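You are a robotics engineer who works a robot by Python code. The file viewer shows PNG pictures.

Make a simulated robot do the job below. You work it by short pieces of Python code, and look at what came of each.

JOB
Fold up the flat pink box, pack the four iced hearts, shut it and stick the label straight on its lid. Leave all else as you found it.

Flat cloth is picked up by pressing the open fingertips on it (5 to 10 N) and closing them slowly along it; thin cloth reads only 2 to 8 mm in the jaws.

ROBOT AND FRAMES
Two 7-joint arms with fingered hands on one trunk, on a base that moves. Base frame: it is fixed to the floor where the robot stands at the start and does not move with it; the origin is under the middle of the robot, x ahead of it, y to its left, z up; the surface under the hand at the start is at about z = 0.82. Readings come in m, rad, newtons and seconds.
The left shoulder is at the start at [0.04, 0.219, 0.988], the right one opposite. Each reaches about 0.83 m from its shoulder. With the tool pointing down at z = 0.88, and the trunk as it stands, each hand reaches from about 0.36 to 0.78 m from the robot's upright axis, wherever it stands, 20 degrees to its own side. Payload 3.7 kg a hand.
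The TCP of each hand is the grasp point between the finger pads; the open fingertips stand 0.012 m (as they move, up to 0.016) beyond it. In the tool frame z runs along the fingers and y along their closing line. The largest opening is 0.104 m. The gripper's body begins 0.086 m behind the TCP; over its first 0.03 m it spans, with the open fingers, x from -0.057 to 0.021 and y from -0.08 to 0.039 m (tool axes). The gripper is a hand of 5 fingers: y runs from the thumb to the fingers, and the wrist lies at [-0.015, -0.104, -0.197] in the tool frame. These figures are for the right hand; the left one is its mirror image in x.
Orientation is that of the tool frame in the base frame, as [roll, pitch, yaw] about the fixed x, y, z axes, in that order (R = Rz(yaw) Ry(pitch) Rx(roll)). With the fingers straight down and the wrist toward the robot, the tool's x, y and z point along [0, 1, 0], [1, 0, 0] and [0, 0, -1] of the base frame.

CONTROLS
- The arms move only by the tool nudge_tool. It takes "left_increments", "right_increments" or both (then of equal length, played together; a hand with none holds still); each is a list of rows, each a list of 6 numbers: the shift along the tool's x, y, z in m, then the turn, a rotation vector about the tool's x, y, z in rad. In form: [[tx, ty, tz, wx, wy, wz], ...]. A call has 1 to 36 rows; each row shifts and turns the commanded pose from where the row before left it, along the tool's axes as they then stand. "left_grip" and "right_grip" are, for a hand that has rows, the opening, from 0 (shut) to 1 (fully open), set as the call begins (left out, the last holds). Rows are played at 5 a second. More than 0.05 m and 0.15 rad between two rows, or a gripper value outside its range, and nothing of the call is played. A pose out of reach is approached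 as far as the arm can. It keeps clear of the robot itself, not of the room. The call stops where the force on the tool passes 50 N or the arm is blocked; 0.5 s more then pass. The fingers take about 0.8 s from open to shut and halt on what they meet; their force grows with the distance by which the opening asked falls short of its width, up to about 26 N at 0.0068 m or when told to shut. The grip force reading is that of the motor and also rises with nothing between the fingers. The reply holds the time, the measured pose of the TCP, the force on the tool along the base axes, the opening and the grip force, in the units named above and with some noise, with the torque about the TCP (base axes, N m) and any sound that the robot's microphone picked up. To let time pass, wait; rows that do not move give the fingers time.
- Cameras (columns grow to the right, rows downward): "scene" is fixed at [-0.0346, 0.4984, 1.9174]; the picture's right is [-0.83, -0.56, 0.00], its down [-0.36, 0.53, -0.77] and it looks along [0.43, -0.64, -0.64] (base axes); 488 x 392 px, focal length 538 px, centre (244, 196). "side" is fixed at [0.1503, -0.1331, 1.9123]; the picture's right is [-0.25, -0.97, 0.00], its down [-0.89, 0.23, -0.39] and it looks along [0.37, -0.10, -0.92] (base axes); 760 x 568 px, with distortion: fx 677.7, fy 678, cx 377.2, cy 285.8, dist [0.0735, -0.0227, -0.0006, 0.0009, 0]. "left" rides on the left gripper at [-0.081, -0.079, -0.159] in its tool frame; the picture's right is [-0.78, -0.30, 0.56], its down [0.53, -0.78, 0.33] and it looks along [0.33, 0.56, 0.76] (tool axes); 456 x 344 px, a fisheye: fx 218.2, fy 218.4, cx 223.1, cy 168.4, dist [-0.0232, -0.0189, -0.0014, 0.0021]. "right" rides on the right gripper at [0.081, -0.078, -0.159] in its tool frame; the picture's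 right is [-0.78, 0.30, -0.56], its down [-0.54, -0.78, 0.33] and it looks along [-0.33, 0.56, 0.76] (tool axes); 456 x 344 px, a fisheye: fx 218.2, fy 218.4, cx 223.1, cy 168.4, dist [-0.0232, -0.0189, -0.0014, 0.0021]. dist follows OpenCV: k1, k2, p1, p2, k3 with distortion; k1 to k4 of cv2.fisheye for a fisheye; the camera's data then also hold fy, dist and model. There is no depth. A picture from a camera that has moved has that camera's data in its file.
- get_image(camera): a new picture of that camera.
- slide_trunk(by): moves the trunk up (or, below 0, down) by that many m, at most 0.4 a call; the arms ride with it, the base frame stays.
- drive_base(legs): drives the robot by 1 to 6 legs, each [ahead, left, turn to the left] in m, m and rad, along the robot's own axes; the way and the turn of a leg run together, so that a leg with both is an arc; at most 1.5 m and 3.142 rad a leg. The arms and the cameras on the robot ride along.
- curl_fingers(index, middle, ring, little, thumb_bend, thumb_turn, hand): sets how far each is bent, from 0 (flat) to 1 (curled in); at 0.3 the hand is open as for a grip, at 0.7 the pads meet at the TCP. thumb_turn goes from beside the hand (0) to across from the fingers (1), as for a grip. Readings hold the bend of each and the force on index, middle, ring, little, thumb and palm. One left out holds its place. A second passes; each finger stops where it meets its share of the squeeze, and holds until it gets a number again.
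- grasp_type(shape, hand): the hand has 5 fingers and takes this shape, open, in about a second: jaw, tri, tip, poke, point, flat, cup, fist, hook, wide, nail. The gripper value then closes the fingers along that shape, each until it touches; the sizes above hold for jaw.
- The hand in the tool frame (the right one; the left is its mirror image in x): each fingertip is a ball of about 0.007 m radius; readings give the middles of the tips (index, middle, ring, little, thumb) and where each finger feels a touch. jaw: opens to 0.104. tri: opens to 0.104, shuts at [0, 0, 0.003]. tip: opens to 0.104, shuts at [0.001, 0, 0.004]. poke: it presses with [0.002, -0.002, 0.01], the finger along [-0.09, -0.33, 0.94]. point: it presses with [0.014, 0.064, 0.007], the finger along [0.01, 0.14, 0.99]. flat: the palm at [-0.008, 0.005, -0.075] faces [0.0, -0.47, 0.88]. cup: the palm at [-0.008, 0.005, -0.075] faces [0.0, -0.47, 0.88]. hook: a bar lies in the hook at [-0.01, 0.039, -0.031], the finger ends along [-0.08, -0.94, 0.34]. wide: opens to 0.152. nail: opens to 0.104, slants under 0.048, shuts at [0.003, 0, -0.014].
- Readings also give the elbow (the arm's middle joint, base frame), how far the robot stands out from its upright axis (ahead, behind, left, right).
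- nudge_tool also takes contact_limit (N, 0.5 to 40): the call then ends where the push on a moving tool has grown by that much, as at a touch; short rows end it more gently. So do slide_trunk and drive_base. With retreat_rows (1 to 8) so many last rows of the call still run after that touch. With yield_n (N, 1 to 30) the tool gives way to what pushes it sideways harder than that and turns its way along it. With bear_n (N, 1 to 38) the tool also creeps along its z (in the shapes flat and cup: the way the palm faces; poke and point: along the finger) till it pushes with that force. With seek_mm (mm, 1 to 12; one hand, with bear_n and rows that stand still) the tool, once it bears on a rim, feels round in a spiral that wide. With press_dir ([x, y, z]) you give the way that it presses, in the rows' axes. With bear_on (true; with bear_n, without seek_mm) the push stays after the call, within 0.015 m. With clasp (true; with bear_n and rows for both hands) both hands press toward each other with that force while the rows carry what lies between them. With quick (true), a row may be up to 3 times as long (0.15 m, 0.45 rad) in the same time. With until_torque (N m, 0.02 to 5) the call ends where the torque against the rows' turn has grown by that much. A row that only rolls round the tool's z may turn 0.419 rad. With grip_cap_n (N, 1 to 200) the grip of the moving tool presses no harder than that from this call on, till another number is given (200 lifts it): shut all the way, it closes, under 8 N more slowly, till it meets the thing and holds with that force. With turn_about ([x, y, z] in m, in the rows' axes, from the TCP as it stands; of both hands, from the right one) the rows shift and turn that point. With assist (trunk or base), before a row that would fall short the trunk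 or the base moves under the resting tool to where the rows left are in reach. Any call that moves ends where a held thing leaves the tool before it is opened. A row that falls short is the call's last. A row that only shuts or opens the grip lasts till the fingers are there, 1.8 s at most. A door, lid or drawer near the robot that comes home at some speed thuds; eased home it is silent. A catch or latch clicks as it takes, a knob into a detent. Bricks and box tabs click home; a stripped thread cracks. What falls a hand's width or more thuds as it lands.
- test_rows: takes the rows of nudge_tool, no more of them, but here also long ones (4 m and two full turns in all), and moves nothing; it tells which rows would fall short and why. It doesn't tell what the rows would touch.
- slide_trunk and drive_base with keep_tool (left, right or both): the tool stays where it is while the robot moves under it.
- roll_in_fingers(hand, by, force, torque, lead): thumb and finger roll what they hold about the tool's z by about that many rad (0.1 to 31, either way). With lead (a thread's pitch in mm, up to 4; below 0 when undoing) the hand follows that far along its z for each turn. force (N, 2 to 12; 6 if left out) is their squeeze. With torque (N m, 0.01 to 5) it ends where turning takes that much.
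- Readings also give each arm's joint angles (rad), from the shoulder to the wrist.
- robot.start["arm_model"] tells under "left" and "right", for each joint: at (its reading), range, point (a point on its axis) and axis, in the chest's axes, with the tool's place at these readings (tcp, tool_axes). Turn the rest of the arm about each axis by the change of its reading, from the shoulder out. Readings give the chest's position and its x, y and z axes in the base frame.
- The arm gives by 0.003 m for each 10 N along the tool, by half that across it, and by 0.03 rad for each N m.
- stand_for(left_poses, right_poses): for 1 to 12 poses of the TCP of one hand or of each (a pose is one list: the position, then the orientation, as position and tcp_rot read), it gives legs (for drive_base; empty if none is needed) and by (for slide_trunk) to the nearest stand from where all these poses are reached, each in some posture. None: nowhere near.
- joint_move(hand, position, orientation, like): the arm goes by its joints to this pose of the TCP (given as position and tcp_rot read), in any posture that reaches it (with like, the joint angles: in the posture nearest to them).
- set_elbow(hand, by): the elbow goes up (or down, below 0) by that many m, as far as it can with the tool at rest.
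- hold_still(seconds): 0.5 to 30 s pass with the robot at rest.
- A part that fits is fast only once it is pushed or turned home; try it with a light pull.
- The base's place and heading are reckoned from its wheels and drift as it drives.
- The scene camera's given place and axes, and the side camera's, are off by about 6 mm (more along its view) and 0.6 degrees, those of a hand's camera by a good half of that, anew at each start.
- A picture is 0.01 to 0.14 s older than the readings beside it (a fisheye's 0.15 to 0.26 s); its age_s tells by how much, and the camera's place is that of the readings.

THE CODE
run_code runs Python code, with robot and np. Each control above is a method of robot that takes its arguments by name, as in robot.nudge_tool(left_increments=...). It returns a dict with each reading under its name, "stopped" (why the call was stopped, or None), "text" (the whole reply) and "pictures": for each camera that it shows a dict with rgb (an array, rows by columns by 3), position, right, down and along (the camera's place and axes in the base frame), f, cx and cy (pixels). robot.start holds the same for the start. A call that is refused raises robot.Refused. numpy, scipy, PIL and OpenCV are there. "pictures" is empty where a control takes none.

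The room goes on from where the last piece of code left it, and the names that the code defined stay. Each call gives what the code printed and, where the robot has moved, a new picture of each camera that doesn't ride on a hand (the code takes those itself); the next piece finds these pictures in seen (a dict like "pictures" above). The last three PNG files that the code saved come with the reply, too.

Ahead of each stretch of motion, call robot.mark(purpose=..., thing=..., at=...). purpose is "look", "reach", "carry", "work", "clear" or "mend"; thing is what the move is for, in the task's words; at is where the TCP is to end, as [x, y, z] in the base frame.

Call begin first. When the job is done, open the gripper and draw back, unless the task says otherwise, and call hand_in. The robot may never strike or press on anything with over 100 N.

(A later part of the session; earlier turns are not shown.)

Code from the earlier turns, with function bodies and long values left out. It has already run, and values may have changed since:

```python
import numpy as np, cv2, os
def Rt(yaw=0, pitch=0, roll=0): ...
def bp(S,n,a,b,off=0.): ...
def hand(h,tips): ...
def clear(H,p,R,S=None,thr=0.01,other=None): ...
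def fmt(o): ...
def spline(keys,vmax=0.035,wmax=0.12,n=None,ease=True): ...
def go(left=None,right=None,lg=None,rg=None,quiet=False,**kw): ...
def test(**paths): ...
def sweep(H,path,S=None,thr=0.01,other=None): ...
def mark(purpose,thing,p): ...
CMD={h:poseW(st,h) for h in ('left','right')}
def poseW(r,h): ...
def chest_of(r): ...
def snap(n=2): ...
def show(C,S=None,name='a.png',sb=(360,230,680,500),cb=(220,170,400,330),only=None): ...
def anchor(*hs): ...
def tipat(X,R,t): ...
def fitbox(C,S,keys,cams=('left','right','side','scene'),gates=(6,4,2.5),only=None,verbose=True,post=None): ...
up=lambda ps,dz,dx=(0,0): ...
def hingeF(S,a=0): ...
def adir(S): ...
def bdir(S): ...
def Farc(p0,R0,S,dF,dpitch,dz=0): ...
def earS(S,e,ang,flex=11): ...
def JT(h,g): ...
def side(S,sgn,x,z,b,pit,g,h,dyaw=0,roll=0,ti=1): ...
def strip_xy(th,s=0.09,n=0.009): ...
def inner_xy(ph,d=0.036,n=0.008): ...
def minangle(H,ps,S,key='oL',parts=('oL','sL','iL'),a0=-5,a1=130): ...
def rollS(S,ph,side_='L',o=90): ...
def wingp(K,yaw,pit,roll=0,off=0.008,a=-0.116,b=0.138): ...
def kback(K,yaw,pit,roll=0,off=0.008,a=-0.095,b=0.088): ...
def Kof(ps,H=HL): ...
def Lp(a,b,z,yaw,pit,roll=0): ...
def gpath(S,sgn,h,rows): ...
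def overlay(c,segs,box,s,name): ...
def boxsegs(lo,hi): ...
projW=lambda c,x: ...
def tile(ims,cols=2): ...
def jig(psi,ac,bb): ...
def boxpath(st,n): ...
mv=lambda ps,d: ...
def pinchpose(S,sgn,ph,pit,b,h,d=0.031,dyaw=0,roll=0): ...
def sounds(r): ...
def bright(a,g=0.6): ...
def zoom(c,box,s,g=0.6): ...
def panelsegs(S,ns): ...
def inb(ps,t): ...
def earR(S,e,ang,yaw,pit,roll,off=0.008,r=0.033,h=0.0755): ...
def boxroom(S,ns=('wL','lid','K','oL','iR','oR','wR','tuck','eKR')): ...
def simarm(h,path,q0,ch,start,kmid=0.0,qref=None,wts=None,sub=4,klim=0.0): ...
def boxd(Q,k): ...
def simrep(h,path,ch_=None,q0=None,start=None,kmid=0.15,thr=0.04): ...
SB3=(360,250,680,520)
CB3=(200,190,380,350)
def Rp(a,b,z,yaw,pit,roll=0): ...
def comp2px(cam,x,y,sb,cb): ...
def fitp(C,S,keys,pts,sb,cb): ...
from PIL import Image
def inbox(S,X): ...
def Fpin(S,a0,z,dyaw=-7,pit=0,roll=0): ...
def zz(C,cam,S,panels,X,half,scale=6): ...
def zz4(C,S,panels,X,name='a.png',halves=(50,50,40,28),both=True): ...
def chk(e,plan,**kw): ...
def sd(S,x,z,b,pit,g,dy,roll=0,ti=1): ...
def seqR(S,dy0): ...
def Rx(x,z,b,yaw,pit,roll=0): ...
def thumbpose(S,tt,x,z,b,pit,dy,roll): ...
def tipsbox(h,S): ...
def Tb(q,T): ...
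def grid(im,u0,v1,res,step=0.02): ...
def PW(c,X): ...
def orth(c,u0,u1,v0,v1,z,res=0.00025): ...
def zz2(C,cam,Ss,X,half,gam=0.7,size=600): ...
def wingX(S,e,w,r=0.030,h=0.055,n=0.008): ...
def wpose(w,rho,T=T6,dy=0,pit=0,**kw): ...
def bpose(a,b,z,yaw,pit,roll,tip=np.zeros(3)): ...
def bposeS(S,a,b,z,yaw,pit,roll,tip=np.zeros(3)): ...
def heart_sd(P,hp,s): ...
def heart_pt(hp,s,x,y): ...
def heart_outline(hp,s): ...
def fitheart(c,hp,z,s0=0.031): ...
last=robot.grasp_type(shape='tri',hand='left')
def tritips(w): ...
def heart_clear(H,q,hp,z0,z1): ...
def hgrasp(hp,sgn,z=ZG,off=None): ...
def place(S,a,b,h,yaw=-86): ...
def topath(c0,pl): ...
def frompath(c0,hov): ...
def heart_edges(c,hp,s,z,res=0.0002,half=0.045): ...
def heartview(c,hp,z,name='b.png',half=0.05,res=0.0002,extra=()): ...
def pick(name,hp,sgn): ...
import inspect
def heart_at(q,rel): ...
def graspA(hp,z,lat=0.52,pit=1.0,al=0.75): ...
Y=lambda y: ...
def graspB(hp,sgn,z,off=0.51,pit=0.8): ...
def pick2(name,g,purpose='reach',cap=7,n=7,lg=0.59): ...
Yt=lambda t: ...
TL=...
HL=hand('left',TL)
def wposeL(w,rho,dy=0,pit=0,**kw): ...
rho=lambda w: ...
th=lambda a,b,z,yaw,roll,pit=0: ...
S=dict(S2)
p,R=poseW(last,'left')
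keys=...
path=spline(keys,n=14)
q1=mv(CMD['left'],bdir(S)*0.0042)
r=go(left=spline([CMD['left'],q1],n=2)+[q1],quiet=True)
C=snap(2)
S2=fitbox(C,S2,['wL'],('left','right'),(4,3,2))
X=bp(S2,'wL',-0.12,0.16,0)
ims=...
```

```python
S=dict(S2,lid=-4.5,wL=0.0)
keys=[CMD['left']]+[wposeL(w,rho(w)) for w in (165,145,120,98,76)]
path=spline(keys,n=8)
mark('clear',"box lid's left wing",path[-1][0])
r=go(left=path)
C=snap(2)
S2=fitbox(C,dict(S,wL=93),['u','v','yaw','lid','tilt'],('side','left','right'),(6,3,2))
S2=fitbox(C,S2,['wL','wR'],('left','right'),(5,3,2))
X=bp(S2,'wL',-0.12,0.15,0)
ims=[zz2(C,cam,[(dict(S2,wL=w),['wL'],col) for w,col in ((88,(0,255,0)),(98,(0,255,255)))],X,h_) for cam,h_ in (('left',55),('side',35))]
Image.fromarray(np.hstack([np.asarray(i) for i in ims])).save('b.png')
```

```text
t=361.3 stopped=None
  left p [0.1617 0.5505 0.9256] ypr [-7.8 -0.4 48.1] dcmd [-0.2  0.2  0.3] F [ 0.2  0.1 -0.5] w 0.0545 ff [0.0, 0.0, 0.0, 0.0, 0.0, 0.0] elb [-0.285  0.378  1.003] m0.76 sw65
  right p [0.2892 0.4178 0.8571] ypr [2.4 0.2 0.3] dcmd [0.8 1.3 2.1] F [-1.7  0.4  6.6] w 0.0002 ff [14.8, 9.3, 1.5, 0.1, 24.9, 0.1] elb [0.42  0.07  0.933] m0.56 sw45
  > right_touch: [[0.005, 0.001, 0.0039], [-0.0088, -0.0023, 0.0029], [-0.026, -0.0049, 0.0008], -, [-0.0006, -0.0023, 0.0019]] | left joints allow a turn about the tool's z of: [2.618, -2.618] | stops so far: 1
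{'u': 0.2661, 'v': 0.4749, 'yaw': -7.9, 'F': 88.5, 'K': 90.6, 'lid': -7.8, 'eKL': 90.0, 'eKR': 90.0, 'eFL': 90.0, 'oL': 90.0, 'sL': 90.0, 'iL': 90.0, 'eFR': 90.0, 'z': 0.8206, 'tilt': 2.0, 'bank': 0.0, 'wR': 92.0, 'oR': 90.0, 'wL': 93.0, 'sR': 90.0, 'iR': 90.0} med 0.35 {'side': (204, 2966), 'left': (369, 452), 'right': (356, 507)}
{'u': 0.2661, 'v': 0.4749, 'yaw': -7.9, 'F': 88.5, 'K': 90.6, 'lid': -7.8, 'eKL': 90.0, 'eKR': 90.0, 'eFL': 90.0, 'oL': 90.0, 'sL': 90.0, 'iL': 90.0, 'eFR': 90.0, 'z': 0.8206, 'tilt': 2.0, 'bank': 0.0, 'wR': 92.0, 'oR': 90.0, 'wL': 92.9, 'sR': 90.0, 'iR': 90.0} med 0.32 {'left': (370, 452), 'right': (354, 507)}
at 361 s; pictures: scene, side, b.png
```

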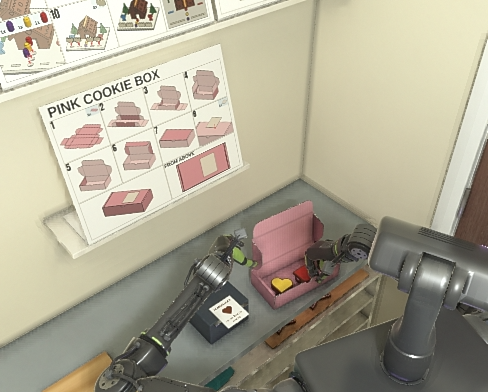

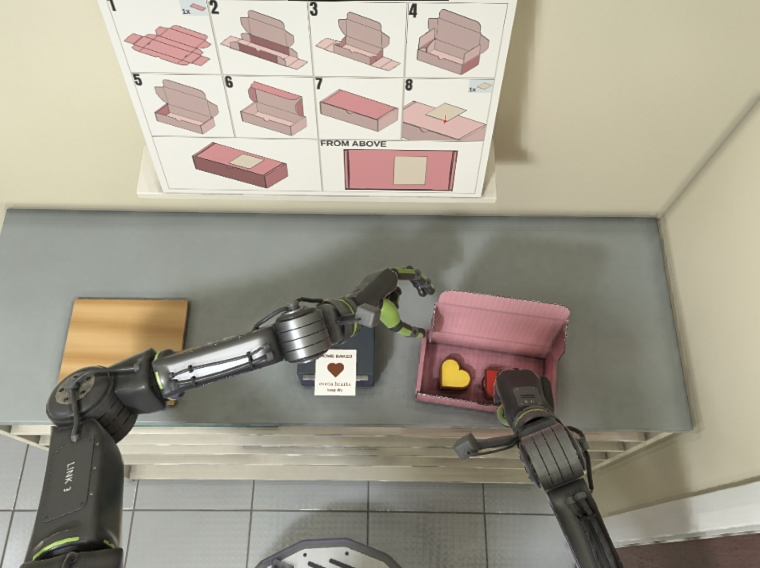

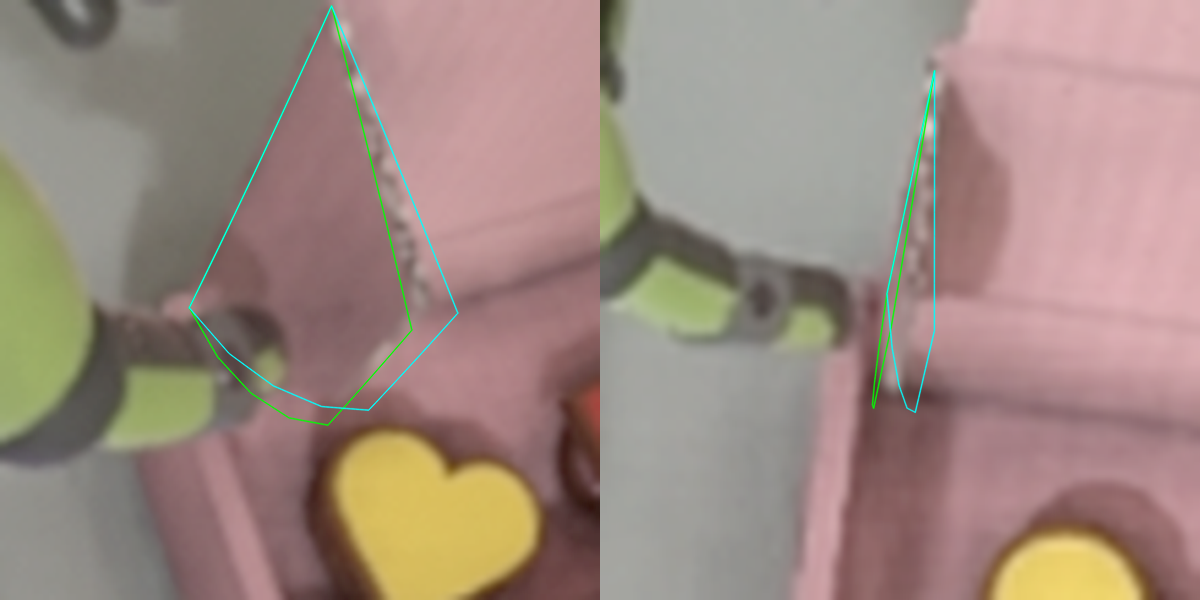

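```python
S=dict(S2); S['tuck']=0.0
S0=dict(S,tilt=0.0)
print(poseW(last,'left')[0], last['left_joint angles'], chest_of(last) if 'chest_of' in globals() else None)
def rows_to(h,ps):
    p0,R0=CMD[h]; return spline([CMD[h],ps],vmax=0.05)
Tc=tritips(0.0); Tc[[0,1,4],1]=[0.007,0.007,-0.008]; HLc=hand('left',Tc)
for nm,H,T in (('open',HL,TL),('closed',HLc,Tc)):
  for (a,yaw,pit,roll) in ((-0.01,-90,15,10),(-0.02,-88,22,12),(-0.04,-85,25,12),(0.0,-88,22,5)):
    q=bposeS(S0,a,0.0515+0.0095,0.042,yaw,pit,roll,T[0])
    wr=q[0]+q[1]@np.array([0.015,-0.104,-0.197])
    print(nm,a,yaw,pit,roll,'wrist',wr.round(3),'d',np.linalg.norm(wr-[-0.2,0.11,1.08]).round(3),'thumb',inbox(S0,q[0]+q[1]@T[4]).round(3),fmt(clear(H,*q,dict(S0,lid=58,tuck=100),0.02)))
    test(left=rows_to('left',q))
```

```text
[0.1617 0.5505 0.9256] [0.963, 0.613, -1.082, 1.752, 0.649, -0.836, 1.616] (array([-0.0087, -0.0009,  1.1498]), array([[ 0.3357, -0.9419,  0.0003],
       [ 0.9419,  0.3357,  0.0015],
       [-0.0015, -0.0002,  1.    ]]))
open -0.01 -90 15 10 wrist [0.088 0.612 1.015] d 0.583 thumb [-0.077  0.066  0.024] K/index:2 K/middle:19 K/thumb:7 K/thumb1:14 counter/thumb:19 eKL/thumb:13 eKL/thumb1:15 iL/thumb:13 iL/thumb1:14 lid/index:3 lid/middle:20 lid/thumb:9 lid/thumb1:14 oL/thumb:12 oL/thumb1:12 sL/thumb:12 sL/thumb1:14 wL/thumb:11 wL/thumb1:14
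test: every row is in reach
left fingertips at the last pose, as now bent (base frame): [[0.454, -0.391, 0.862], [0.469, -0.397, 0.86], [0.513, -0.356, 0.902], [0.525, -0.358, 0.907], [0.485, -0.331, 0.843]]
open -0.02 -88 22 12 wrist [0.058 0.61  0.989] d 0.57 thumb [-0.085  0.061  0.016] K/index:2 K/middle:18 K/thumb:2 K/thumb1:6 base/thumb:11 counter/thumb:10 eKL/thumb:5 eKL/thumb1:7 iL/thumb:7 iL/thumb1:8 lid/index:3 lid/thumb:8 lid/thumb1:10 oL/thumb:4 oL/thumb1:4 sL/thumb:7 sL/thumb1:6 wL/thumb:9 wL/thumb1:11
test: every row is in reach
left fingertips at the last pose, as now bent (base frame): [[0.458, -0.381, 0.863], [0.473, -0.387, 0.859], [0.518, -0.339, 0.894], [0.53, -0.34, 0.898], [0.483, -0.323, 0.836]]
open -0.04 -85 25 12 wrist [0.028 0.6   0.979] d 0.55 thumb [-0.103  0.057  0.013] K/index:2 K/middle:18 K/thumb:-2 K/thumb1:18 base/thumb:6 counter/thumb:7 disp/flange:16 eKL/thumb:-2 eKL/thumb1:18 iL/thumb:3 lid/index:3 lid/thumb:20 oL/thumb:-2 oL/thumb1:16 sL/thumb:15 sL/thumb1:17
test: every row is in reach
left fingertips at the last pose, as now bent (base frame): [[0.465, -0.363, 0.863], [0.481, -0.368, 0.859], [0.523, -0.316, 0.891], [0.536, -0.316, 0.894], [0.487, -0.304, 0.832]]
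open 0.0 -88 22 5 wrist [0.076 0.591 0.995] d 0.561 thumb [-0.065  0.064  0.017] K/index:2 K/middle:19 K/thumb:4 K/thumb1:3 base/thumb:13 counter/thumb:11 eKL/thumb:9 eKL/thumb1:7 iL/thumb:9 iL/thumb1:7 lid/index:3 lid/middle:19 lid/thumb:4 lid/thumb1:3 oL/thumb:9 oL/thumb1:7 sL/thumb:8 sL/thumb1:6 wL/thumb:7 wL/thumb1:5
test: every row is in reach
left fingertips at the last pose, as now bent (base frame): [[0.45, -0.4, 0.863], [0.466, -0.406, 0.861], [0.506, -0.357, 0.899], [0.518, -0.357, 0.904], [0.479, -0.342, 0.836]]
closed -0.01 -90 15 10 wrist [0.114 0.609 1.021] d 0.593 thumb [-0.025  0.068  0.038] K/index:2 K/index1:19 K/middle:19 K/thumb:10 K/thumb1:19 lid/index:3 lid/index1:19 lid/thumb:10 lid/thumb1:19
test: every row is in reach
left fingertips at the last pose, as now bent (base frame): [[0.445, -0.415, 0.869], [0.46, -0.421, 0.866], [0.504, -0.38, 0.909], [0.516, -0.382, 0.913], [0.475, -0.355, 0.85]]
closed -0.02 -88 22 12 wrist [0.083 0.609 0.999] d 0.579 thumb [-0.035  0.067  0.036] K/index:2 K/middle:19 K/thumb:8 K/thumb1:14 lid/index:3 lid/thumb:9 lid/thumb1:14
test: every row is in reach
left fingertips at the last pose, as now bent (base frame): [[0.45, -0.405, 0.872], [0.466, -0.411, 0.869], [0.51, -0.363, 0.904], [0.522, -0.364, 0.908], [0.476, -0.347, 0.845]]
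closed -0.04 -85 25 12 wrist [0.052 0.601 0.99 ] d 0.559 thumb [-0.055  0.066  0.035] K/index:2 K/middle:19 K/thumb:7 K/thumb1:9 eKL/thumb:15 eKL/thumb1:13 iL/thumb:13 iL/thumb1:11 lid/index:3 lid/thumb:7 lid/thumb1:9 oL/thumb:13 oL/thumb1:11 sL/thumb:13 sL/thumb1:11 wL/thumb:12 wL/thumb1:10
test: every row is in reach
left fingertips at the last pose, as now bent (base frame): [[0.46, -0.387, 0.873], [0.476, -0.392, 0.87], [0.517, -0.34, 0.902], [0.53, -0.34, 0.905], [0.481, -0.328, 0.843]]
closed 0.0 -88 22 5 wrist [0.101 0.589 1.005] d 0.571 thumb [-0.015  0.068  0.037] K/index:2 K/middle:19 K/thumb:8 K/thumb1:12 lid/index:3 lid/middle:20 lid/thumb:8 lid/thumb1:12
test: every row is in reach
left fingertips at the last pose, as now bent (base frame): [[0.442, -0.423, 0.872], [0.458, -0.429, 0.871], [0.498, -0.38, 0.908], [0.51, -0.381, 0.914], [0.47, -0.366, 0.846]]
at 361 s; pictures: scene, side
```

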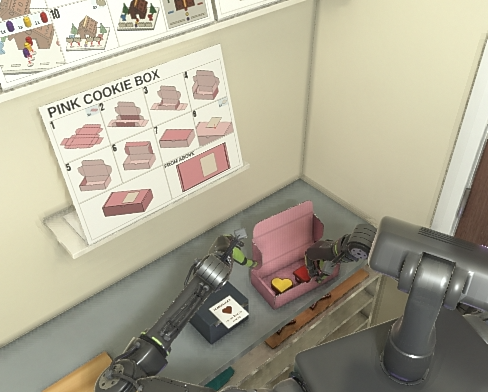

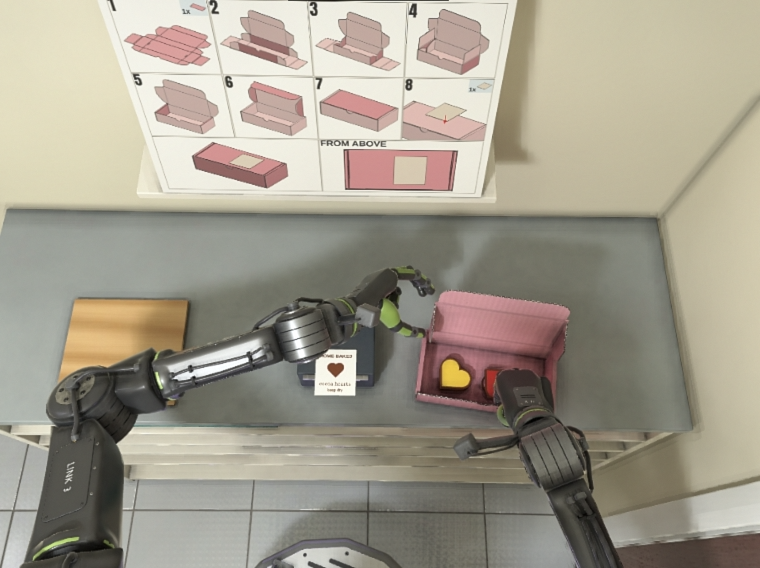

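```python
TR=JT('right',0.05/0.104); TR[4]=[0,-0.0328,0.0027]; HR=hand('right',TR); print(TR)
Lq,Tq=0.0995,0.045
def thumbX(S,th_,t,a,d,n=0.0085): return bp(dict(S,lid=th_,tuck=t),'tuck',a,0.2003+d,-n)
def cpose(S,th_,t,a,d,pit,n=0.0085,yaw=0,roll=0): return tipat(thumbX(S,th_,t,a,d,n),Rt(S['yaw']+yaw,pit,roll),TR[4])
def fulc(t): 
    phi=180-np.degrees(np.arccos(Lq*np.sin(np.radians(t))/0.1052)); return phi-t
def qback(S,gap=0.002,a=0.0): return bposeS(S,a,0.0515+0.0078+gap,0.042,-86,20,15,TL[0])
qb=qback(S0); print('back',fmt(clear(HL,*qb,dict(S0,lid=58,tuck=100),0.012)),inbox(S0,qb[0]+TL@qb[1].T).round(3))
for n in (0.012,0.018,0.024):
    q=cpose(S0,-7.8,0,0.045,0.033,10,n=n); print(n,fmt(clear(HR,*q,S0,0.04)))
for (th_,t,a,d,pit) in [(10,0,0.04,0.031,10),(30,0,0.025,0.03,10),(50,0,0.005,0.03,10),(70,0,-0.015,0.03,12),(88,0,-0.022,0.03,15),(fulc(30),30,-0.022,0.03,20),(fulc(50),50,-0.022,0.029,25),(fulc(67),67,-0.022,0.028,28),(fulc(82),82,-0.022,0.027,30),(66,97,-0.022,0.026,30),(60,105,-0.022,0.025,30),(68,108,-0.022,0.025,28)]:
    q=cpose(S0,th_,t,a,d,pit); St=dict(S0,lid=th_,tuck=t)
    tip=inbox(S0,bp(St,'tuck',0,0.2452,0))
    print(round(th_),t,inbox(S0,q[0]+q[1]@TR[4]).round(3),'tip',tip[1:].round(4),fmt(clear(HR,*q,St,0.012)),'|',fmt({k:v for k,v in clear(HR,*q,None,0.05,other=(HL,*qb)).items() if 'other' in str(k) or 'ledge' in str(k)}))
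```

```text
[[ 0.006   0.0315  0.0035]
 [-0.011   0.032   0.004 ]
 [-0.0275  0.033   0.    ]
 [-0.0425  0.0326 -0.0154]
 [ 0.     -0.0328  0.0027]]
back K/index:2 K/thumb:-1 K/thumb1:4 base/thumb:12 eKL/thumb:10 eKL/thumb1:8 iL/thumb:9 iL/thumb1:7 lid/index:4 lid/thumb:3 lid/thumb1:4 oL/thumb:9 oL/thumb1:7 sL/thumb:9 sL/thumb1:7 wL/thumb:7 wL/thumb1:5 [[ 0.     0.061  0.042]
 [-0.001  0.077  0.038]
 [-0.062  0.1    0.075]
 [-0.066  0.112  0.077]
 [-0.066  0.058  0.018]]
0.012 lid/thumb:27 tuck/thumb:-5 tuck/thumb1:18
0.018 lid/thumb:30 tuck/thumb:-0 tuck/thumb1:16
0.024 lid/thumb:33 tuck/thumb:5 tuck/thumb1:15
10 0 [0.04  0.035 0.179] tip [0.0244 0.1912] tuck/thumb:-4 | 
30 0 [ 0.025 -0.008  0.165] tip [-0.0225  0.1736] tuck/thumb:1 | 
50 0 [ 0.005 -0.044  0.138] tip [-0.0606  0.141 ] tuck/thumb:1 | other/index:44
70 0 [-0.015 -0.068  0.1  ] tip [-0.0852  0.0973] tuck/thumb:1 | other/index:46 other/index1:46 other/middle:44 other/middle1:44
88 0 [-0.022 -0.078  0.061] tip [-0.0934  0.0528] tuck/thumb:1 | other/index:48 other/index1:48 other/middle:40 other/middle1:40 other/ring:48 other/ring1:48
88 30 [-0.022 -0.079  0.044] tip [-0.0878  0.0297] lid/index:7 lid/middle:7 lid/ring:11 tuck/thumb:1 | other/middle:43 other/middle1:43
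86 50 [-0.022 -0.074  0.039] tip [-0.079   0.0216] lid/index:5 lid/middle:5 lid/ring:9 tuck/thumb:1 | other/middle:44 other/middle1:44
84 67 [-0.022 -0.069  0.039] tip [-0.0697  0.0201] F/thumb:9 lid/index:5 lid/middle:5 lid/ring:9 tuck/thumb:1 | other/middle:43 other/middle1:43 other/ring:49
77 82 [-0.022 -0.064  0.047] tip [-0.0617  0.0276] F/thumb:3 lid/index:9 lid/middle:9 tuck/thumb:1 | other/index:49 other/index1:49 other/middle:43 other/middle1:43 other/ring:47
66 97 [-0.022 -0.056  0.066] tip [-0.053   0.0457] F/thumb:9 tuck/thumb:1 | other/index:41 other/index1:45 other/middle:40 other/middle1:42 other/ring:43
60 105 [-0.022 -0.05   0.076] tip [-0.0469  0.0547] tuck/thumb:1 | other/index:36 other/index1:44 other/middle:36 other/middle1:41 other/ring:41
68 108 [-0.022 -0.052  0.061] tip [-0.0443  0.0408] F/thumb:4 tuck/thumb:1 | other/index:36 other/index1:37 other/little:50 other/middle:32 other/middle1:34 other/ring:36 other/ring1:45
at 361 s; pictures: none, as the robot has not moved
```

```python
def qback(S,gap=0.002,a=0.0): return bposeS(S,a,0.0515+0.0078+gap,0.042,-88,20,15,TL[0])
qb=qback(S0); print('back',fmt(clear(HL,*qb,dict(S0,lid=58,tuck=100),0.008)))
anchor('right')
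l0=CMD['left']; r0=CMD['right']
ti=lambda a,b,z,yaw,pit,roll: bposeS(S0,a,b,z,yaw,pit,roll,TL[0])
wait=ti(-0.062,0.112,0.068,-68,15,27)
keysL=[l0,th(-0.135,0.05,0.106,-6,45),ti(-0.112,0.135,0.098,-30,5,39),wait]
tr=lambda a,b,z,pit,yaw=0: bposeS(S0,a,b,z,yaw,pit,0,TR[4])
st=cpose(S0,-7.8,0,0.045,0.032,10,n=0.027)
keysR=[r0,up(r0,0.012)+(0.012,),tr(0.034,-0.078,0.10,2,4),tr(0.042,-0.040,0.195,7,1),tr(0.045,0.035,0.222,10),tr(0.045,0.086,0.208,10)+(0.025,),st+(0.015,)]
pR=spline(keysR,vmax=0.04); print(len(pR))
pL=spline(keysL,n=14); pL=pL+[pL[-1]]*(len(pR)-len(pL))
sweep(HL,pL,S0,0.03); sweep(HR,pR[2:],S0,0.03)
print(min(v for a,b in zip(pL,pR) for k,v in clear(HL,*a,None,0.3,other=(HR,*b)).items() if 'other' in str(k)))
simrep('left',pL); simrep('right',pR); test(left=pL,right=pR)
```

```text
back K/index:2 K/thumb:1 K/thumb1:7 lid/index:4 lid/thumb:6 lid/thumb1:7
13
clear(14 rows): disp/little:28@0 disp/little1:28@0 disp/thumb:29@8 ledge/wrist:5@7 lid/thumb:27@0 wL/thumb:19@0
clear(11 rows): tuck/index:24@4 tuck/middle:24@4 tuck/ring:28@4 tuck/thumb:7@10 tuck/thumb1:14@10 wR/little:21@0 wR/little1:21@0
0.10706877007037355
left margin 0.39@13 links: ledge:10@7 | end elbow [-0.103  0.372  1.001] q [ 1.02 -0.02 -0.12  0.68  1.03 -1.37 -0.7 ]
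right margin 0.31@4 links:  | end elbow [0.351 0.214 1.018] q [ 1.08  0.19 -0.47  1.32  0.43 -1.42  0.24]
Traceback (most recent call last):
  File "code257", line 16, in <module>
    simrep('left',pL); simrep('right',pR); test(left=pL,right=pR)
                                           ~~~~^^^^^^^^^^^^^^^^^^
Refused: give rows for one hand, or as many for the one as for the other
at 361 s; pictures: none, as the robot has not moved
```

```python
wait=ti(-0.050,0.100,0.055,-72,21,22)
keysL=[l0,th(-0.132,0.045,0.098,-8,46,2),ti(-0.100,0.122,0.082,-34,13,36),wait]
pR=spline(keysR,n=17); pL=spline(keysL,n=17)
sweep(HL,pL,S0,0.04); sweep(HR,pR[2:],S0,0.03)
print(min(v for a,b in zip(pL,pR) for k,v in clear(HL,*a,None,0.3,other=(HR,*b)).items() if 'other' in str(k)))
simrep('left',pL); simrep('right',pR); test(left=pL,right=pR)
for q in pR: print(inbox(S0,q[0]+q[1]@TR[4]).round(3),end=' ')
```

```text
clear(17 rows): K/thumb:20@16 K/thumb1:40@16 base/thumb:33@16 counter/thumb:25@16 disp/flange:39@13 disp/little:26@0 disp/little1:26@0 disp/ring:37@1 disp/ring1:38@0 disp/thumb:19@9 disp/thumb1:17@9 eKL/thumb:20@16 eKL/thumb1:40@16 iL/thumb:24@16 lid/index:35@0 lid/palm:36@16 lid/thumb:27@0 oL/thumb:19@16 oL/thumb1:37@16 sL/thumb:25@11 sL/thumb1:38@16 wL/index:35@0 wL/palm:36@16 wL/thumb:16@0
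clear(15 rows): F/thumb:30@0 tuck/index:25@6 tuck/middle:25@6 tuck/ring:27@6 tuck/thumb:7@14 tuck/thumb1:14@14 wR/little:21@0 wR/little1:21@0
0.1006441910347925
left margin 0.41@16 links: disp:37@14 | end elbow [-0.114  0.358  0.972] q [ 0.92  0.01 -0.2   0.81  1.14 -1.28 -0.77]
right margin 0.31@6 links:  | end elbow [0.35  0.214 1.017] q [ 1.07  0.18 -0.46  1.32  0.42 -1.43  0.24]
test: every row is in reach
left fingertips at the last pose, as now bent (base frame): [[0.505, -0.369, 0.876], [0.521, -0.37, 0.869], [0.556, -0.313, 0.9], [0.569, -0.311, 0.902], [0.509, -0.304, 0.849]]
right fingertips at the last pose, as now bent (base frame): [[0.5, -0.463, 1.0], [0.492, -0.476, 1.001], [0.483, -0.49, 1.003], [0.477, -0.504, 1.015], [0.488, -0.463, 1.0]]
[ 0.037 -0.086  0.035] [ 0.037 -0.086  0.047] [ 0.035 -0.083  0.072] [ 0.034 -0.078  0.101] [ 0.035 -0.071  0.128] [ 0.037 -0.063  0.155] [ 0.04  -0.052  0.179] [ 0.042 -0.038  0.196] [ 0.044 -0.016  0.209] [0.045 0.012 0.219] [0.045 0.037 0.222] [0.045 0.06  0.219] [0.045 0.079 0.213] [0.045 0.088 0.205] [0.045 0.092 0.196] [0.045 0.094 0.183] [0.045 0.094 0.176]
at 361 s; pictures: scene, side
```

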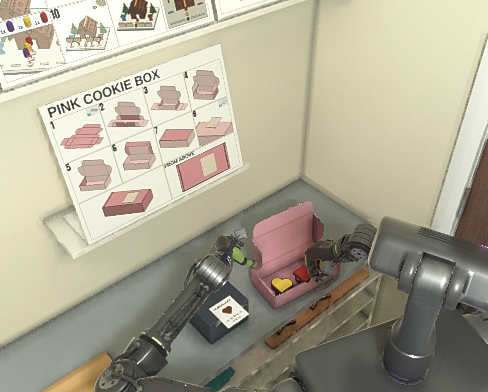

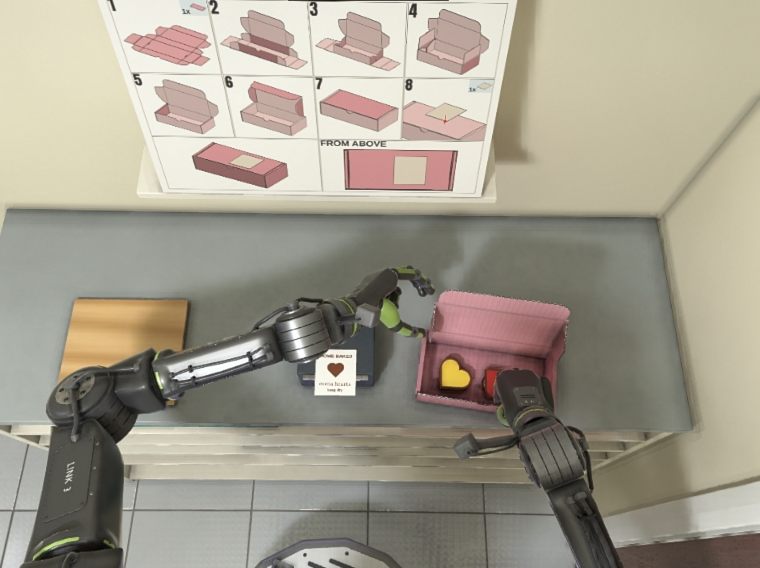

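```python
r1=up(r0,0.003)
mark('clear','pink box (front wall)',r1[0])
r=go(right=[r1],rg=0.2,quiet=True); print(last['right_finger forces'],last['right_gripper_width'])
keysR[0]=r1; keysR[1]=up(r0,0.016)+(0.012,)
pR=spline(keysR,n=17)
mark('reach','box lid',st[0])
r=go(left=pL,right=pR,rg=0.33)
C=snap(2)
S2=fitbox(C,S0,['u','v','yaw','lid'],('side','left','right'),(6,3,2))
S2=fitbox(C,S2,['u','v','yaw','lid','tuck'],('side','left','right'),(3,2))
show(C,S2,'a.png',SB3,CB3)
print(last['right_fingertips'])
```

```text
t=362.0 stopped=None
  right p [0.2887 0.4167 0.8568] ypr [2.4 0.2 0.2] dcmd [-0.7 -1.1 -1.3] F [-0.3  0.6 -0.7] w 0.0042 ff [0.1, 0.1, 0.0, 0.0, 0.0, 0.1] elb [0.416 0.07  0.933] m0.56 sw45
  > right joints allow a turn about the tool's z of: [1.047, -3.316] | stops so far: 1
[0.1, 0.1, 0.0, 0.0, 0.0, 0.1] 0.0042
t=366.6 stopped=None
  left p [0.1976 0.5799 0.8638] ypr [-80.   21.1  22.3] dcmd [ 0.7  0.1 -0.8] F [-0.2  0.5 -0.7] w 0.0545 ff [0.0, 0.0, 0.0, 0.1, 0.0, 0.0] elb [-0.175  0.392  1.018] m0.68 sw57
  right p [0.3302 0.5907 1.0044] ypr [-8.  10.  -0.3] dcmd [ 2.2 -2.9 -0.9] F [0.4 0.3 0.9] w 0.0498 ff [0.1, 0.1, 0.0, 0.1, 0.0, 0.1] elb [0.376 0.207 1.031] m0.62 sw38
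  > left joints allow a turn about the tool's z of: [0.349, -2.269] | right joints allow a turn about the tool's z of: [1.571, -1.222] | stops so far: 1
{'u': 0.2661, 'v': 0.4738, 'yaw': -7.8, 'F': 88.5, 'K': 90.6, 'lid': -6.4, 'eKL': 90.0, 'eKR': 90.0, 'eFL': 90.0, 'oL': 90.0, 'sL': 90.0, 'iL': 90.0, 'eFR': 90.0, 'z': 0.8206, 'tilt': 0.0, 'bank': 0.0, 'wR': 92.0, 'oR': 90.0, 'wL': 92.9, 'sR': 90.0, 'iR': 90.0, 'tuck': 0.0} med 0.32 {'side': (274, 3000), 'left': (296, 398), 'right': (172, 303)}
{'u': 0.2661, 'v': 0.4737, 'yaw': -7.8, 'F': 88.5, 'K': 90.6, 'lid': -6.6, 'eKL': 90.0, 'eKR': 90.0, 'eFL': 90.0, 'oL': 90.0, 'sL': 90.0, 'iL': 90.0, 'eFR': 90.0, 'z': 0.8206, 'tilt': 0.0, 'bank': 0.0, 'wR': 92.0, 'oR': 90.0, 'wL': 92.9, 'sR': 90.0, 'iR': 90.0, 'tuck': 0.4} med 0.31 {'side': (272, 3000), 'left': (291, 398), 'right': (171, 303)}
[[0.0062, 0.0315, 0.0043], [-0.011, 0.0323, 0.0041], [-0.0268, 0.0333, 0.0003], [-0.0435, 0.0334, -0.0119], [0.0005, -0.0326, 0.0031]]
at 367 s; pictures: scene, side, a.png
```

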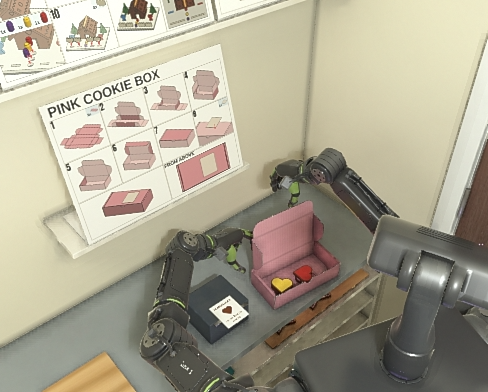

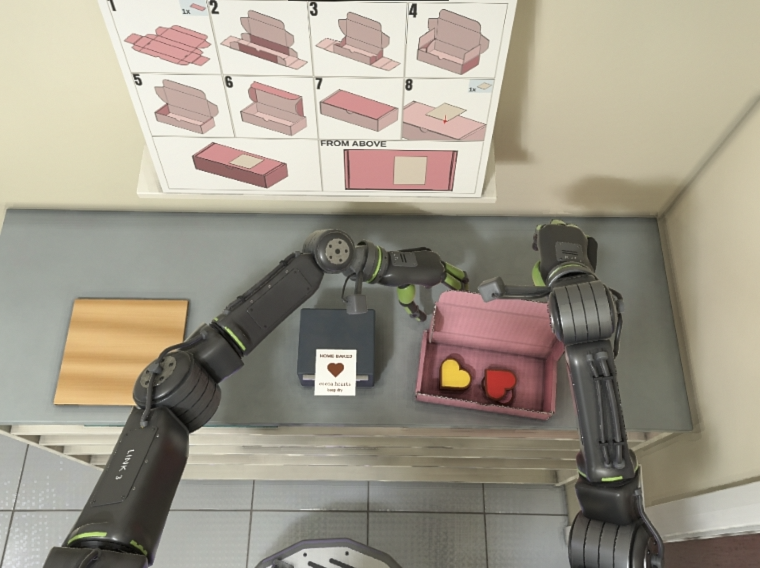

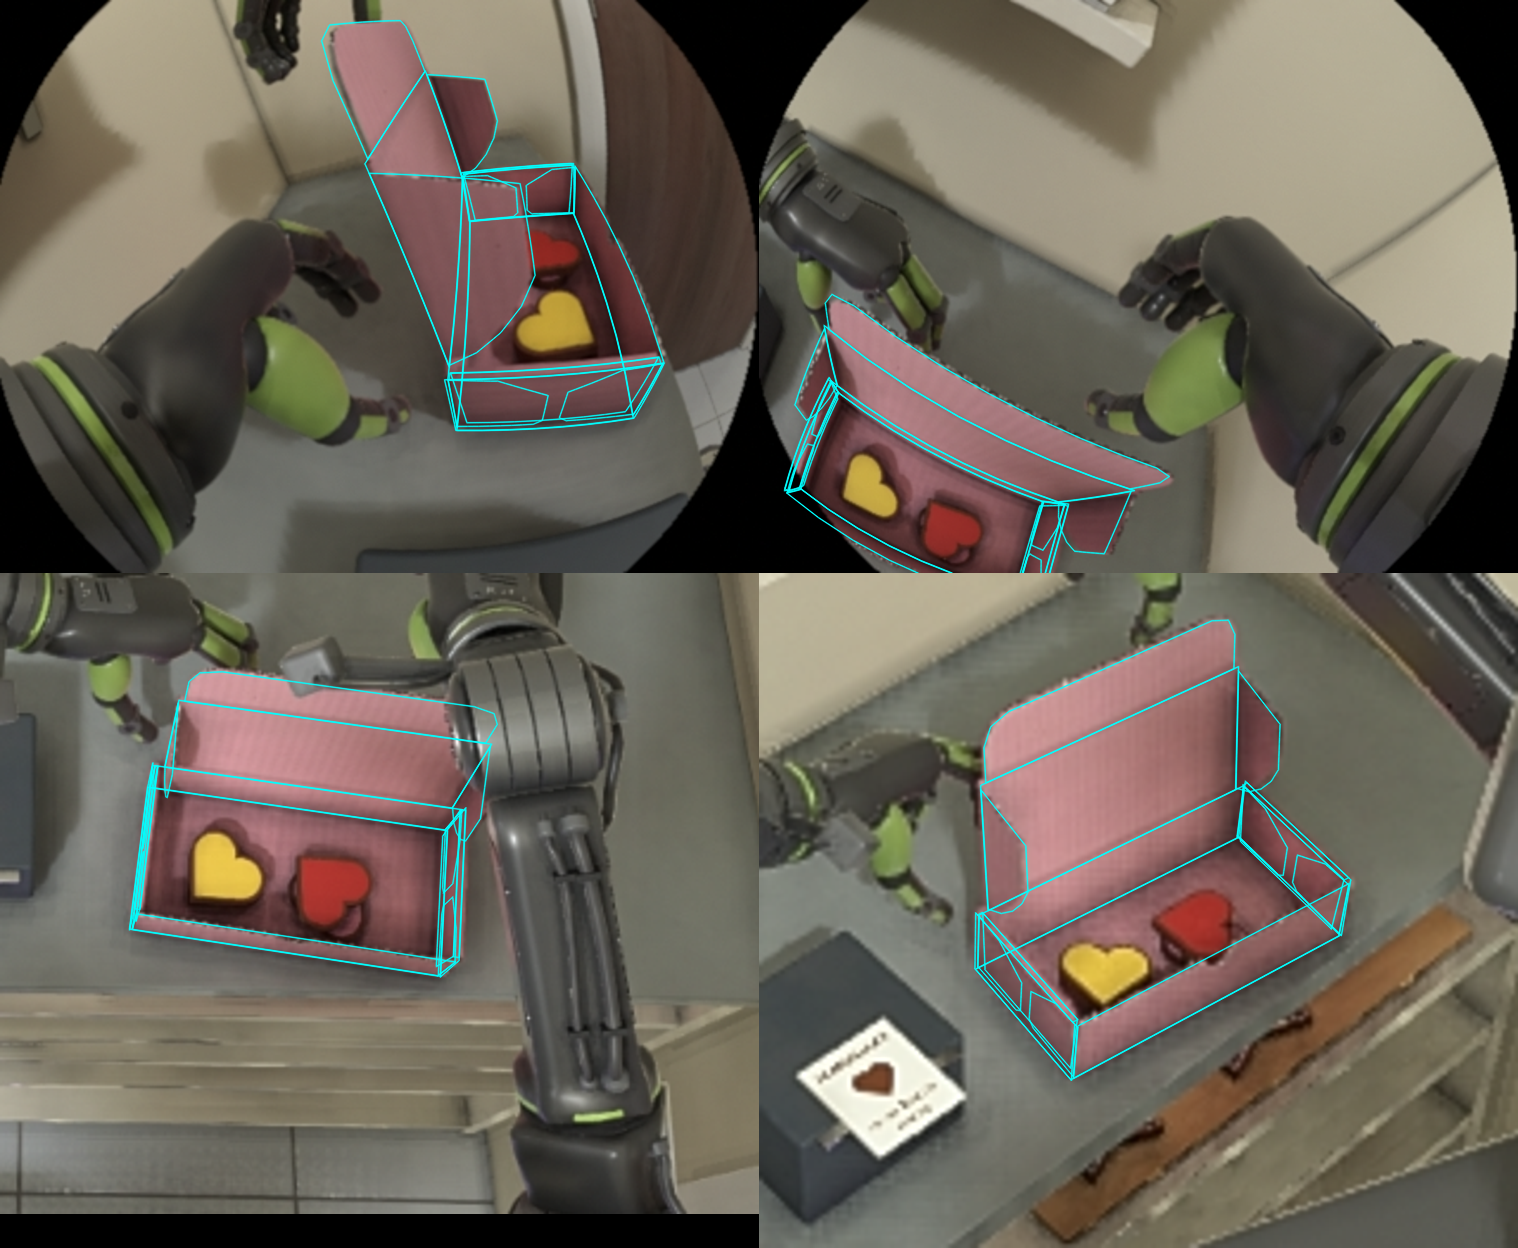

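```python
S=dict(S2,tuck=0.0)
keysR=[CMD['right'],cpose(S,-2,0,0.043,0.033,10,n=0.017),cpose(S,12,0,0.036,0.031,10,n=0.012),cpose(S,28,0,0.022,0.029,10,n=0.009),cpose(S,42,0,0.008,0.028,10),cpose(S,55,0,-0.004,0.028,11)]
pR=spline(keysR,n=13)
qb=qback(S,gap=0.006)
pL=[CMD['left']]*4+spline([CMD['left'],qb],n=9)
test(left=pL,right=pR)
mark('work','box lid',pR[-1][0])
r=go(left=pL,right=pR)
print(sounds(r))
C=snap(2)
S2=fitbox(C,dict(S,lid=52,tuck=5),['u','v','yaw','lid','tuck'],('side','left','right'),(8,4,2))
show(C,S2,'a.png',SB3,CB3)
```

```text
test: every row is in reach
left fingertips at the last pose, as now bent (base frame): [[0.453, -0.402, 0.863], [0.469, -0.407, 0.859], [0.515, -0.362, 0.894], [0.527, -0.363, 0.897], [0.478, -0.342, 0.838]]
right fingertips at the last pose, as now bent (base frame): [[0.409, -0.372, 0.959], [0.403, -0.387, 0.958], [0.397, -0.402, 0.963], [0.39, -0.417, 0.974], [0.348, -0.353, 0.947]]
t=370.3 stopped=None
  left p [0.2443 0.5484 0.8532] ypr [-96.   20.   15.1] dcmd [1.7 0.4 0.4] F [-0.1  0.8 -0.5] w 0.0545 ff [0.1, 0.1, 0.1, 0.0, 0.1, 0.0] elb [-0.094  0.385  1.042] m0.42 sw53
  right p [0.2608 0.4564 0.9563] ypr [-7.6 10.6 -0.1] dcmd [ 1.1 -0.3 -1.6] F [-0.2 -0.1 -0.5] w 0.0495 ff [0.0, 0.0, 0.0, 0.0, 0.0, 0.0] elb [0.397 0.135 0.954] m0.38 sw42
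  > left joints allow a turn about the tool's z of: [0.0, -2.269] | right joints allow a turn about the tool's z of: [0.698, -3.665] | heard: thud, thud, thud | stops so far: 1
['heard: thud, thud, thud']
{'u': 0.2661, 'v': 0.4737, 'yaw': -7.8, 'F': 88.5, 'K': 90.6, 'lid': 52.0, 'eKL': 90.0, 'eKR': 90.0, 'eFL': 90.0, 'oL': 90.0, 'sL': 90.0, 'iL': 90.0, 'eFR': 90.0, 'z': 0.8206, 'tilt': 0.0, 'bank': 0.0, 'wR': 92.0, 'oR': 90.0, 'wL': 92.9, 'sR': 90.0, 'iR': 90.0, 'tuck': 5.0} med 0.0 {'side': (0, 2786), 'right': (0, 55)}
at 371 s; pictures: scene, side, a.png
```

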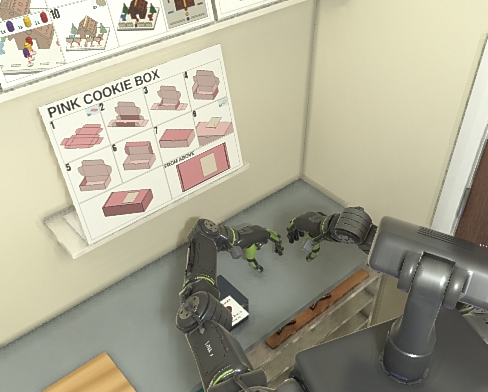

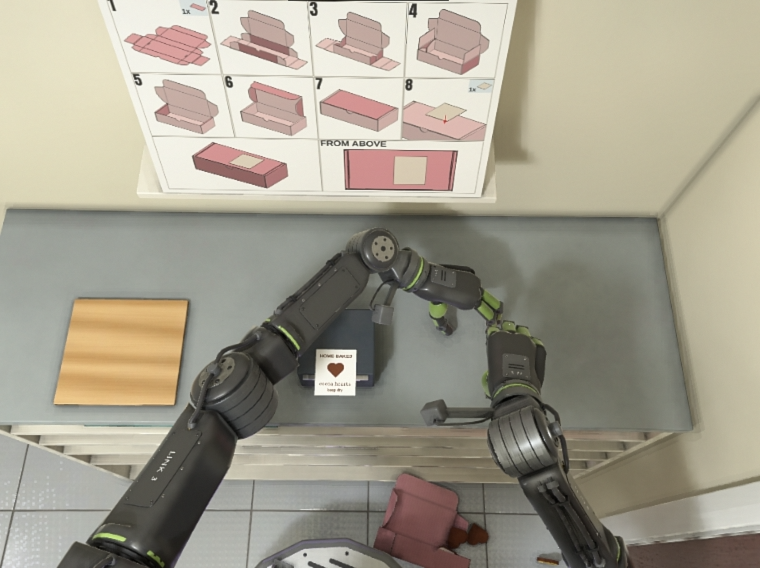

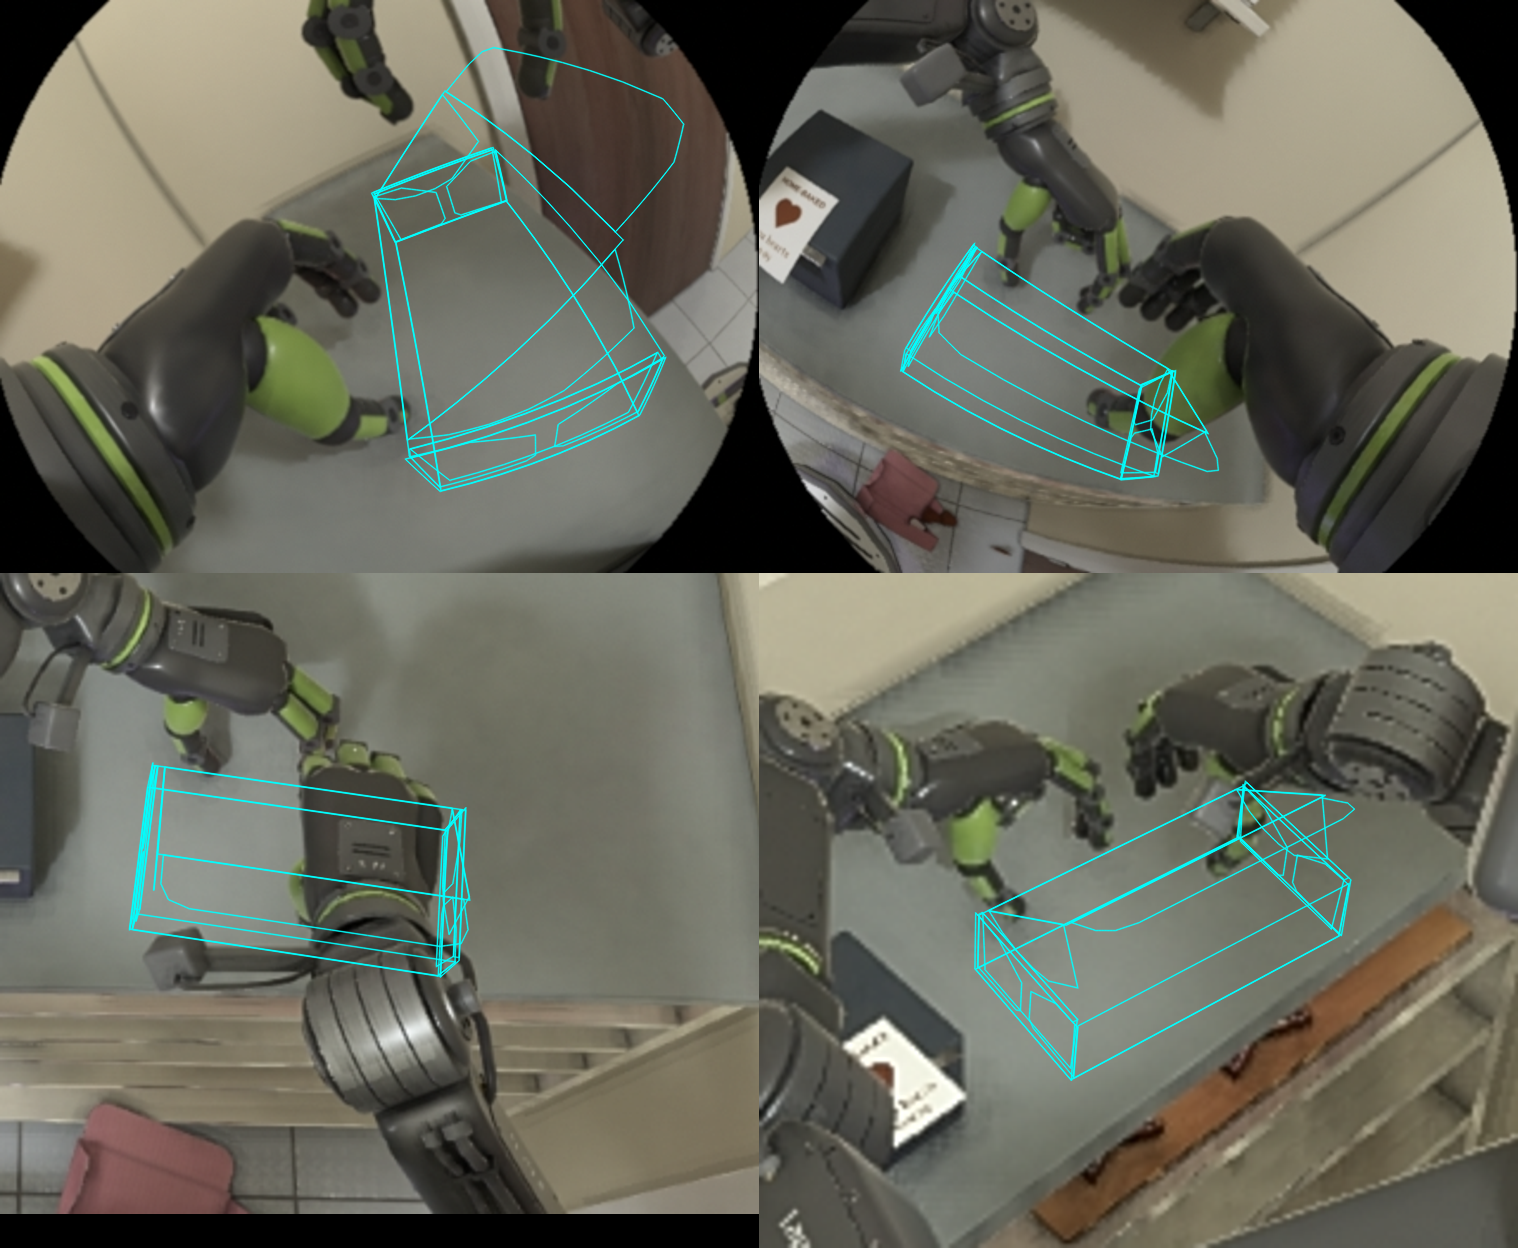

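```python
C=snap(3)
def crop(c,box,s): 
    im=Image.fromarray(c['rgb']).crop(box); return im.resize((im.width*s,im.height*s),Image.BICUBIC)
crop(C['side'],(330,440,640,568),4).save('a.png')
Image.fromarray(C['right']['rgb']).resize((1368,1032),Image.BICUBIC).save('b.png')
Image.fromarray(C['left']['rgb']).resize((1368,1032),Image.BICUBIC).save('c.png')
print({k:v for k,v in last.items() if not k.startswith('left') and not k.startswith('right') and k not in('text','pictures')})
print(last['text'])
```

```text
{'stopped': None, 'time_s': 370.3, 'trunk travel left (down, up)': [-0.387, 0.084], 'robot x, y, heading': [-0.0, 0.0074, -0.589], 'stands out': [0.684, 0.352, 0.285, 0.413], 'chest position': [0.0018, 0.0062, 1.1484], 'chest axes': [[0.8294, -0.5586, -0.0029], [0.5586, 0.8294, 0.0006], [0.0021, -0.0021, 1.0]], 'heard': 'thud, thud, thud', 'stops so far': 1}
time_s: 370.3
left_position: [0.4713, -0.3734, 0.8532]
left_tcp_rot: [2.792, 0.263, -0.355]
left_contact_force: [0.8, -0.1, -0.5]
left_moment: [-0.01, -0.01, 0.03]
left_gripper_width: 0.0545
left_grasp_force: 0.0
left_shape: tri
left_bend: [0.49, 0.49, 0.95, 0.96, 0.52, 1.0]
left_finger forces: [0.1, 0.1, 0.1, 0.0, 0.1, 0.0]
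left_fingertips: [[-0.0092, 0.0335, 0.0045], [0.0083, 0.0334, 0.0039], [0.0247, -0.0065, -0.0552], [0.0361, -0.0078, -0.0618], [0.0002, -0.0355, 0.0041]]
left_joint angles: [1.187, 0.021, -0.983, 0.463, 1.908, -1.145, -1.124]
left_elbow: [0.3965, -0.0081, 1.0418]
right_position: [0.3781, -0.3666, 0.9563]
right_tcp_rot: [2.957, -0.001, 1.188]
right_contact_force: [0.0, 0.2, -0.5]
right_moment: [-0.05, -0.03, -0.01]
right_gripper_width: 0.0495
right_grasp_force: 0.0
right_shape: wide
right_bend: [0.51, 0.51, 0.51, 0.51, 0.51, 1.0]
right_finger forces: [0.0, 0.0, 0.0, 0.0, 0.0, 0.0]
right_fingertips: [[0.0062, 0.0315, 0.0043], [-0.011, 0.0323, 0.0041], [-0.0268, 0.0333, 0.0003], [-0.0435, 0.0334, -0.0119], [0.0005, -0.0326, 0.0031]]
right_joint angles: [0.794, 0.426, -0.651, 2.033, 0.435, -1.628, 0.627]
right_elbow: [0.028, -0.4186, 0.9545]
left joints allow a turn about the tool's z of: [0.0, -2.269]
right joints allow a turn about the tool's z of: [0.698, -3.665]
trunk travel left (down, up): [-0.387, 0.084]
robot x, y, heading: [-0.0, 0.0074, -0.589]
stands out: [0.684, 0.352, 0.285, 0.413]
chest position: [0.0018, 0.0062, 1.1484]
chest axes: [[0.8294, -0.5586, -0.0029], [0.5586, 0.8294, 0.0006], [0.0021, -0.0021, 1.0]]
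heard: thud, thud, thud
stops so far: 1
at 371 s; pictures: a.png, b.png, c.png
```

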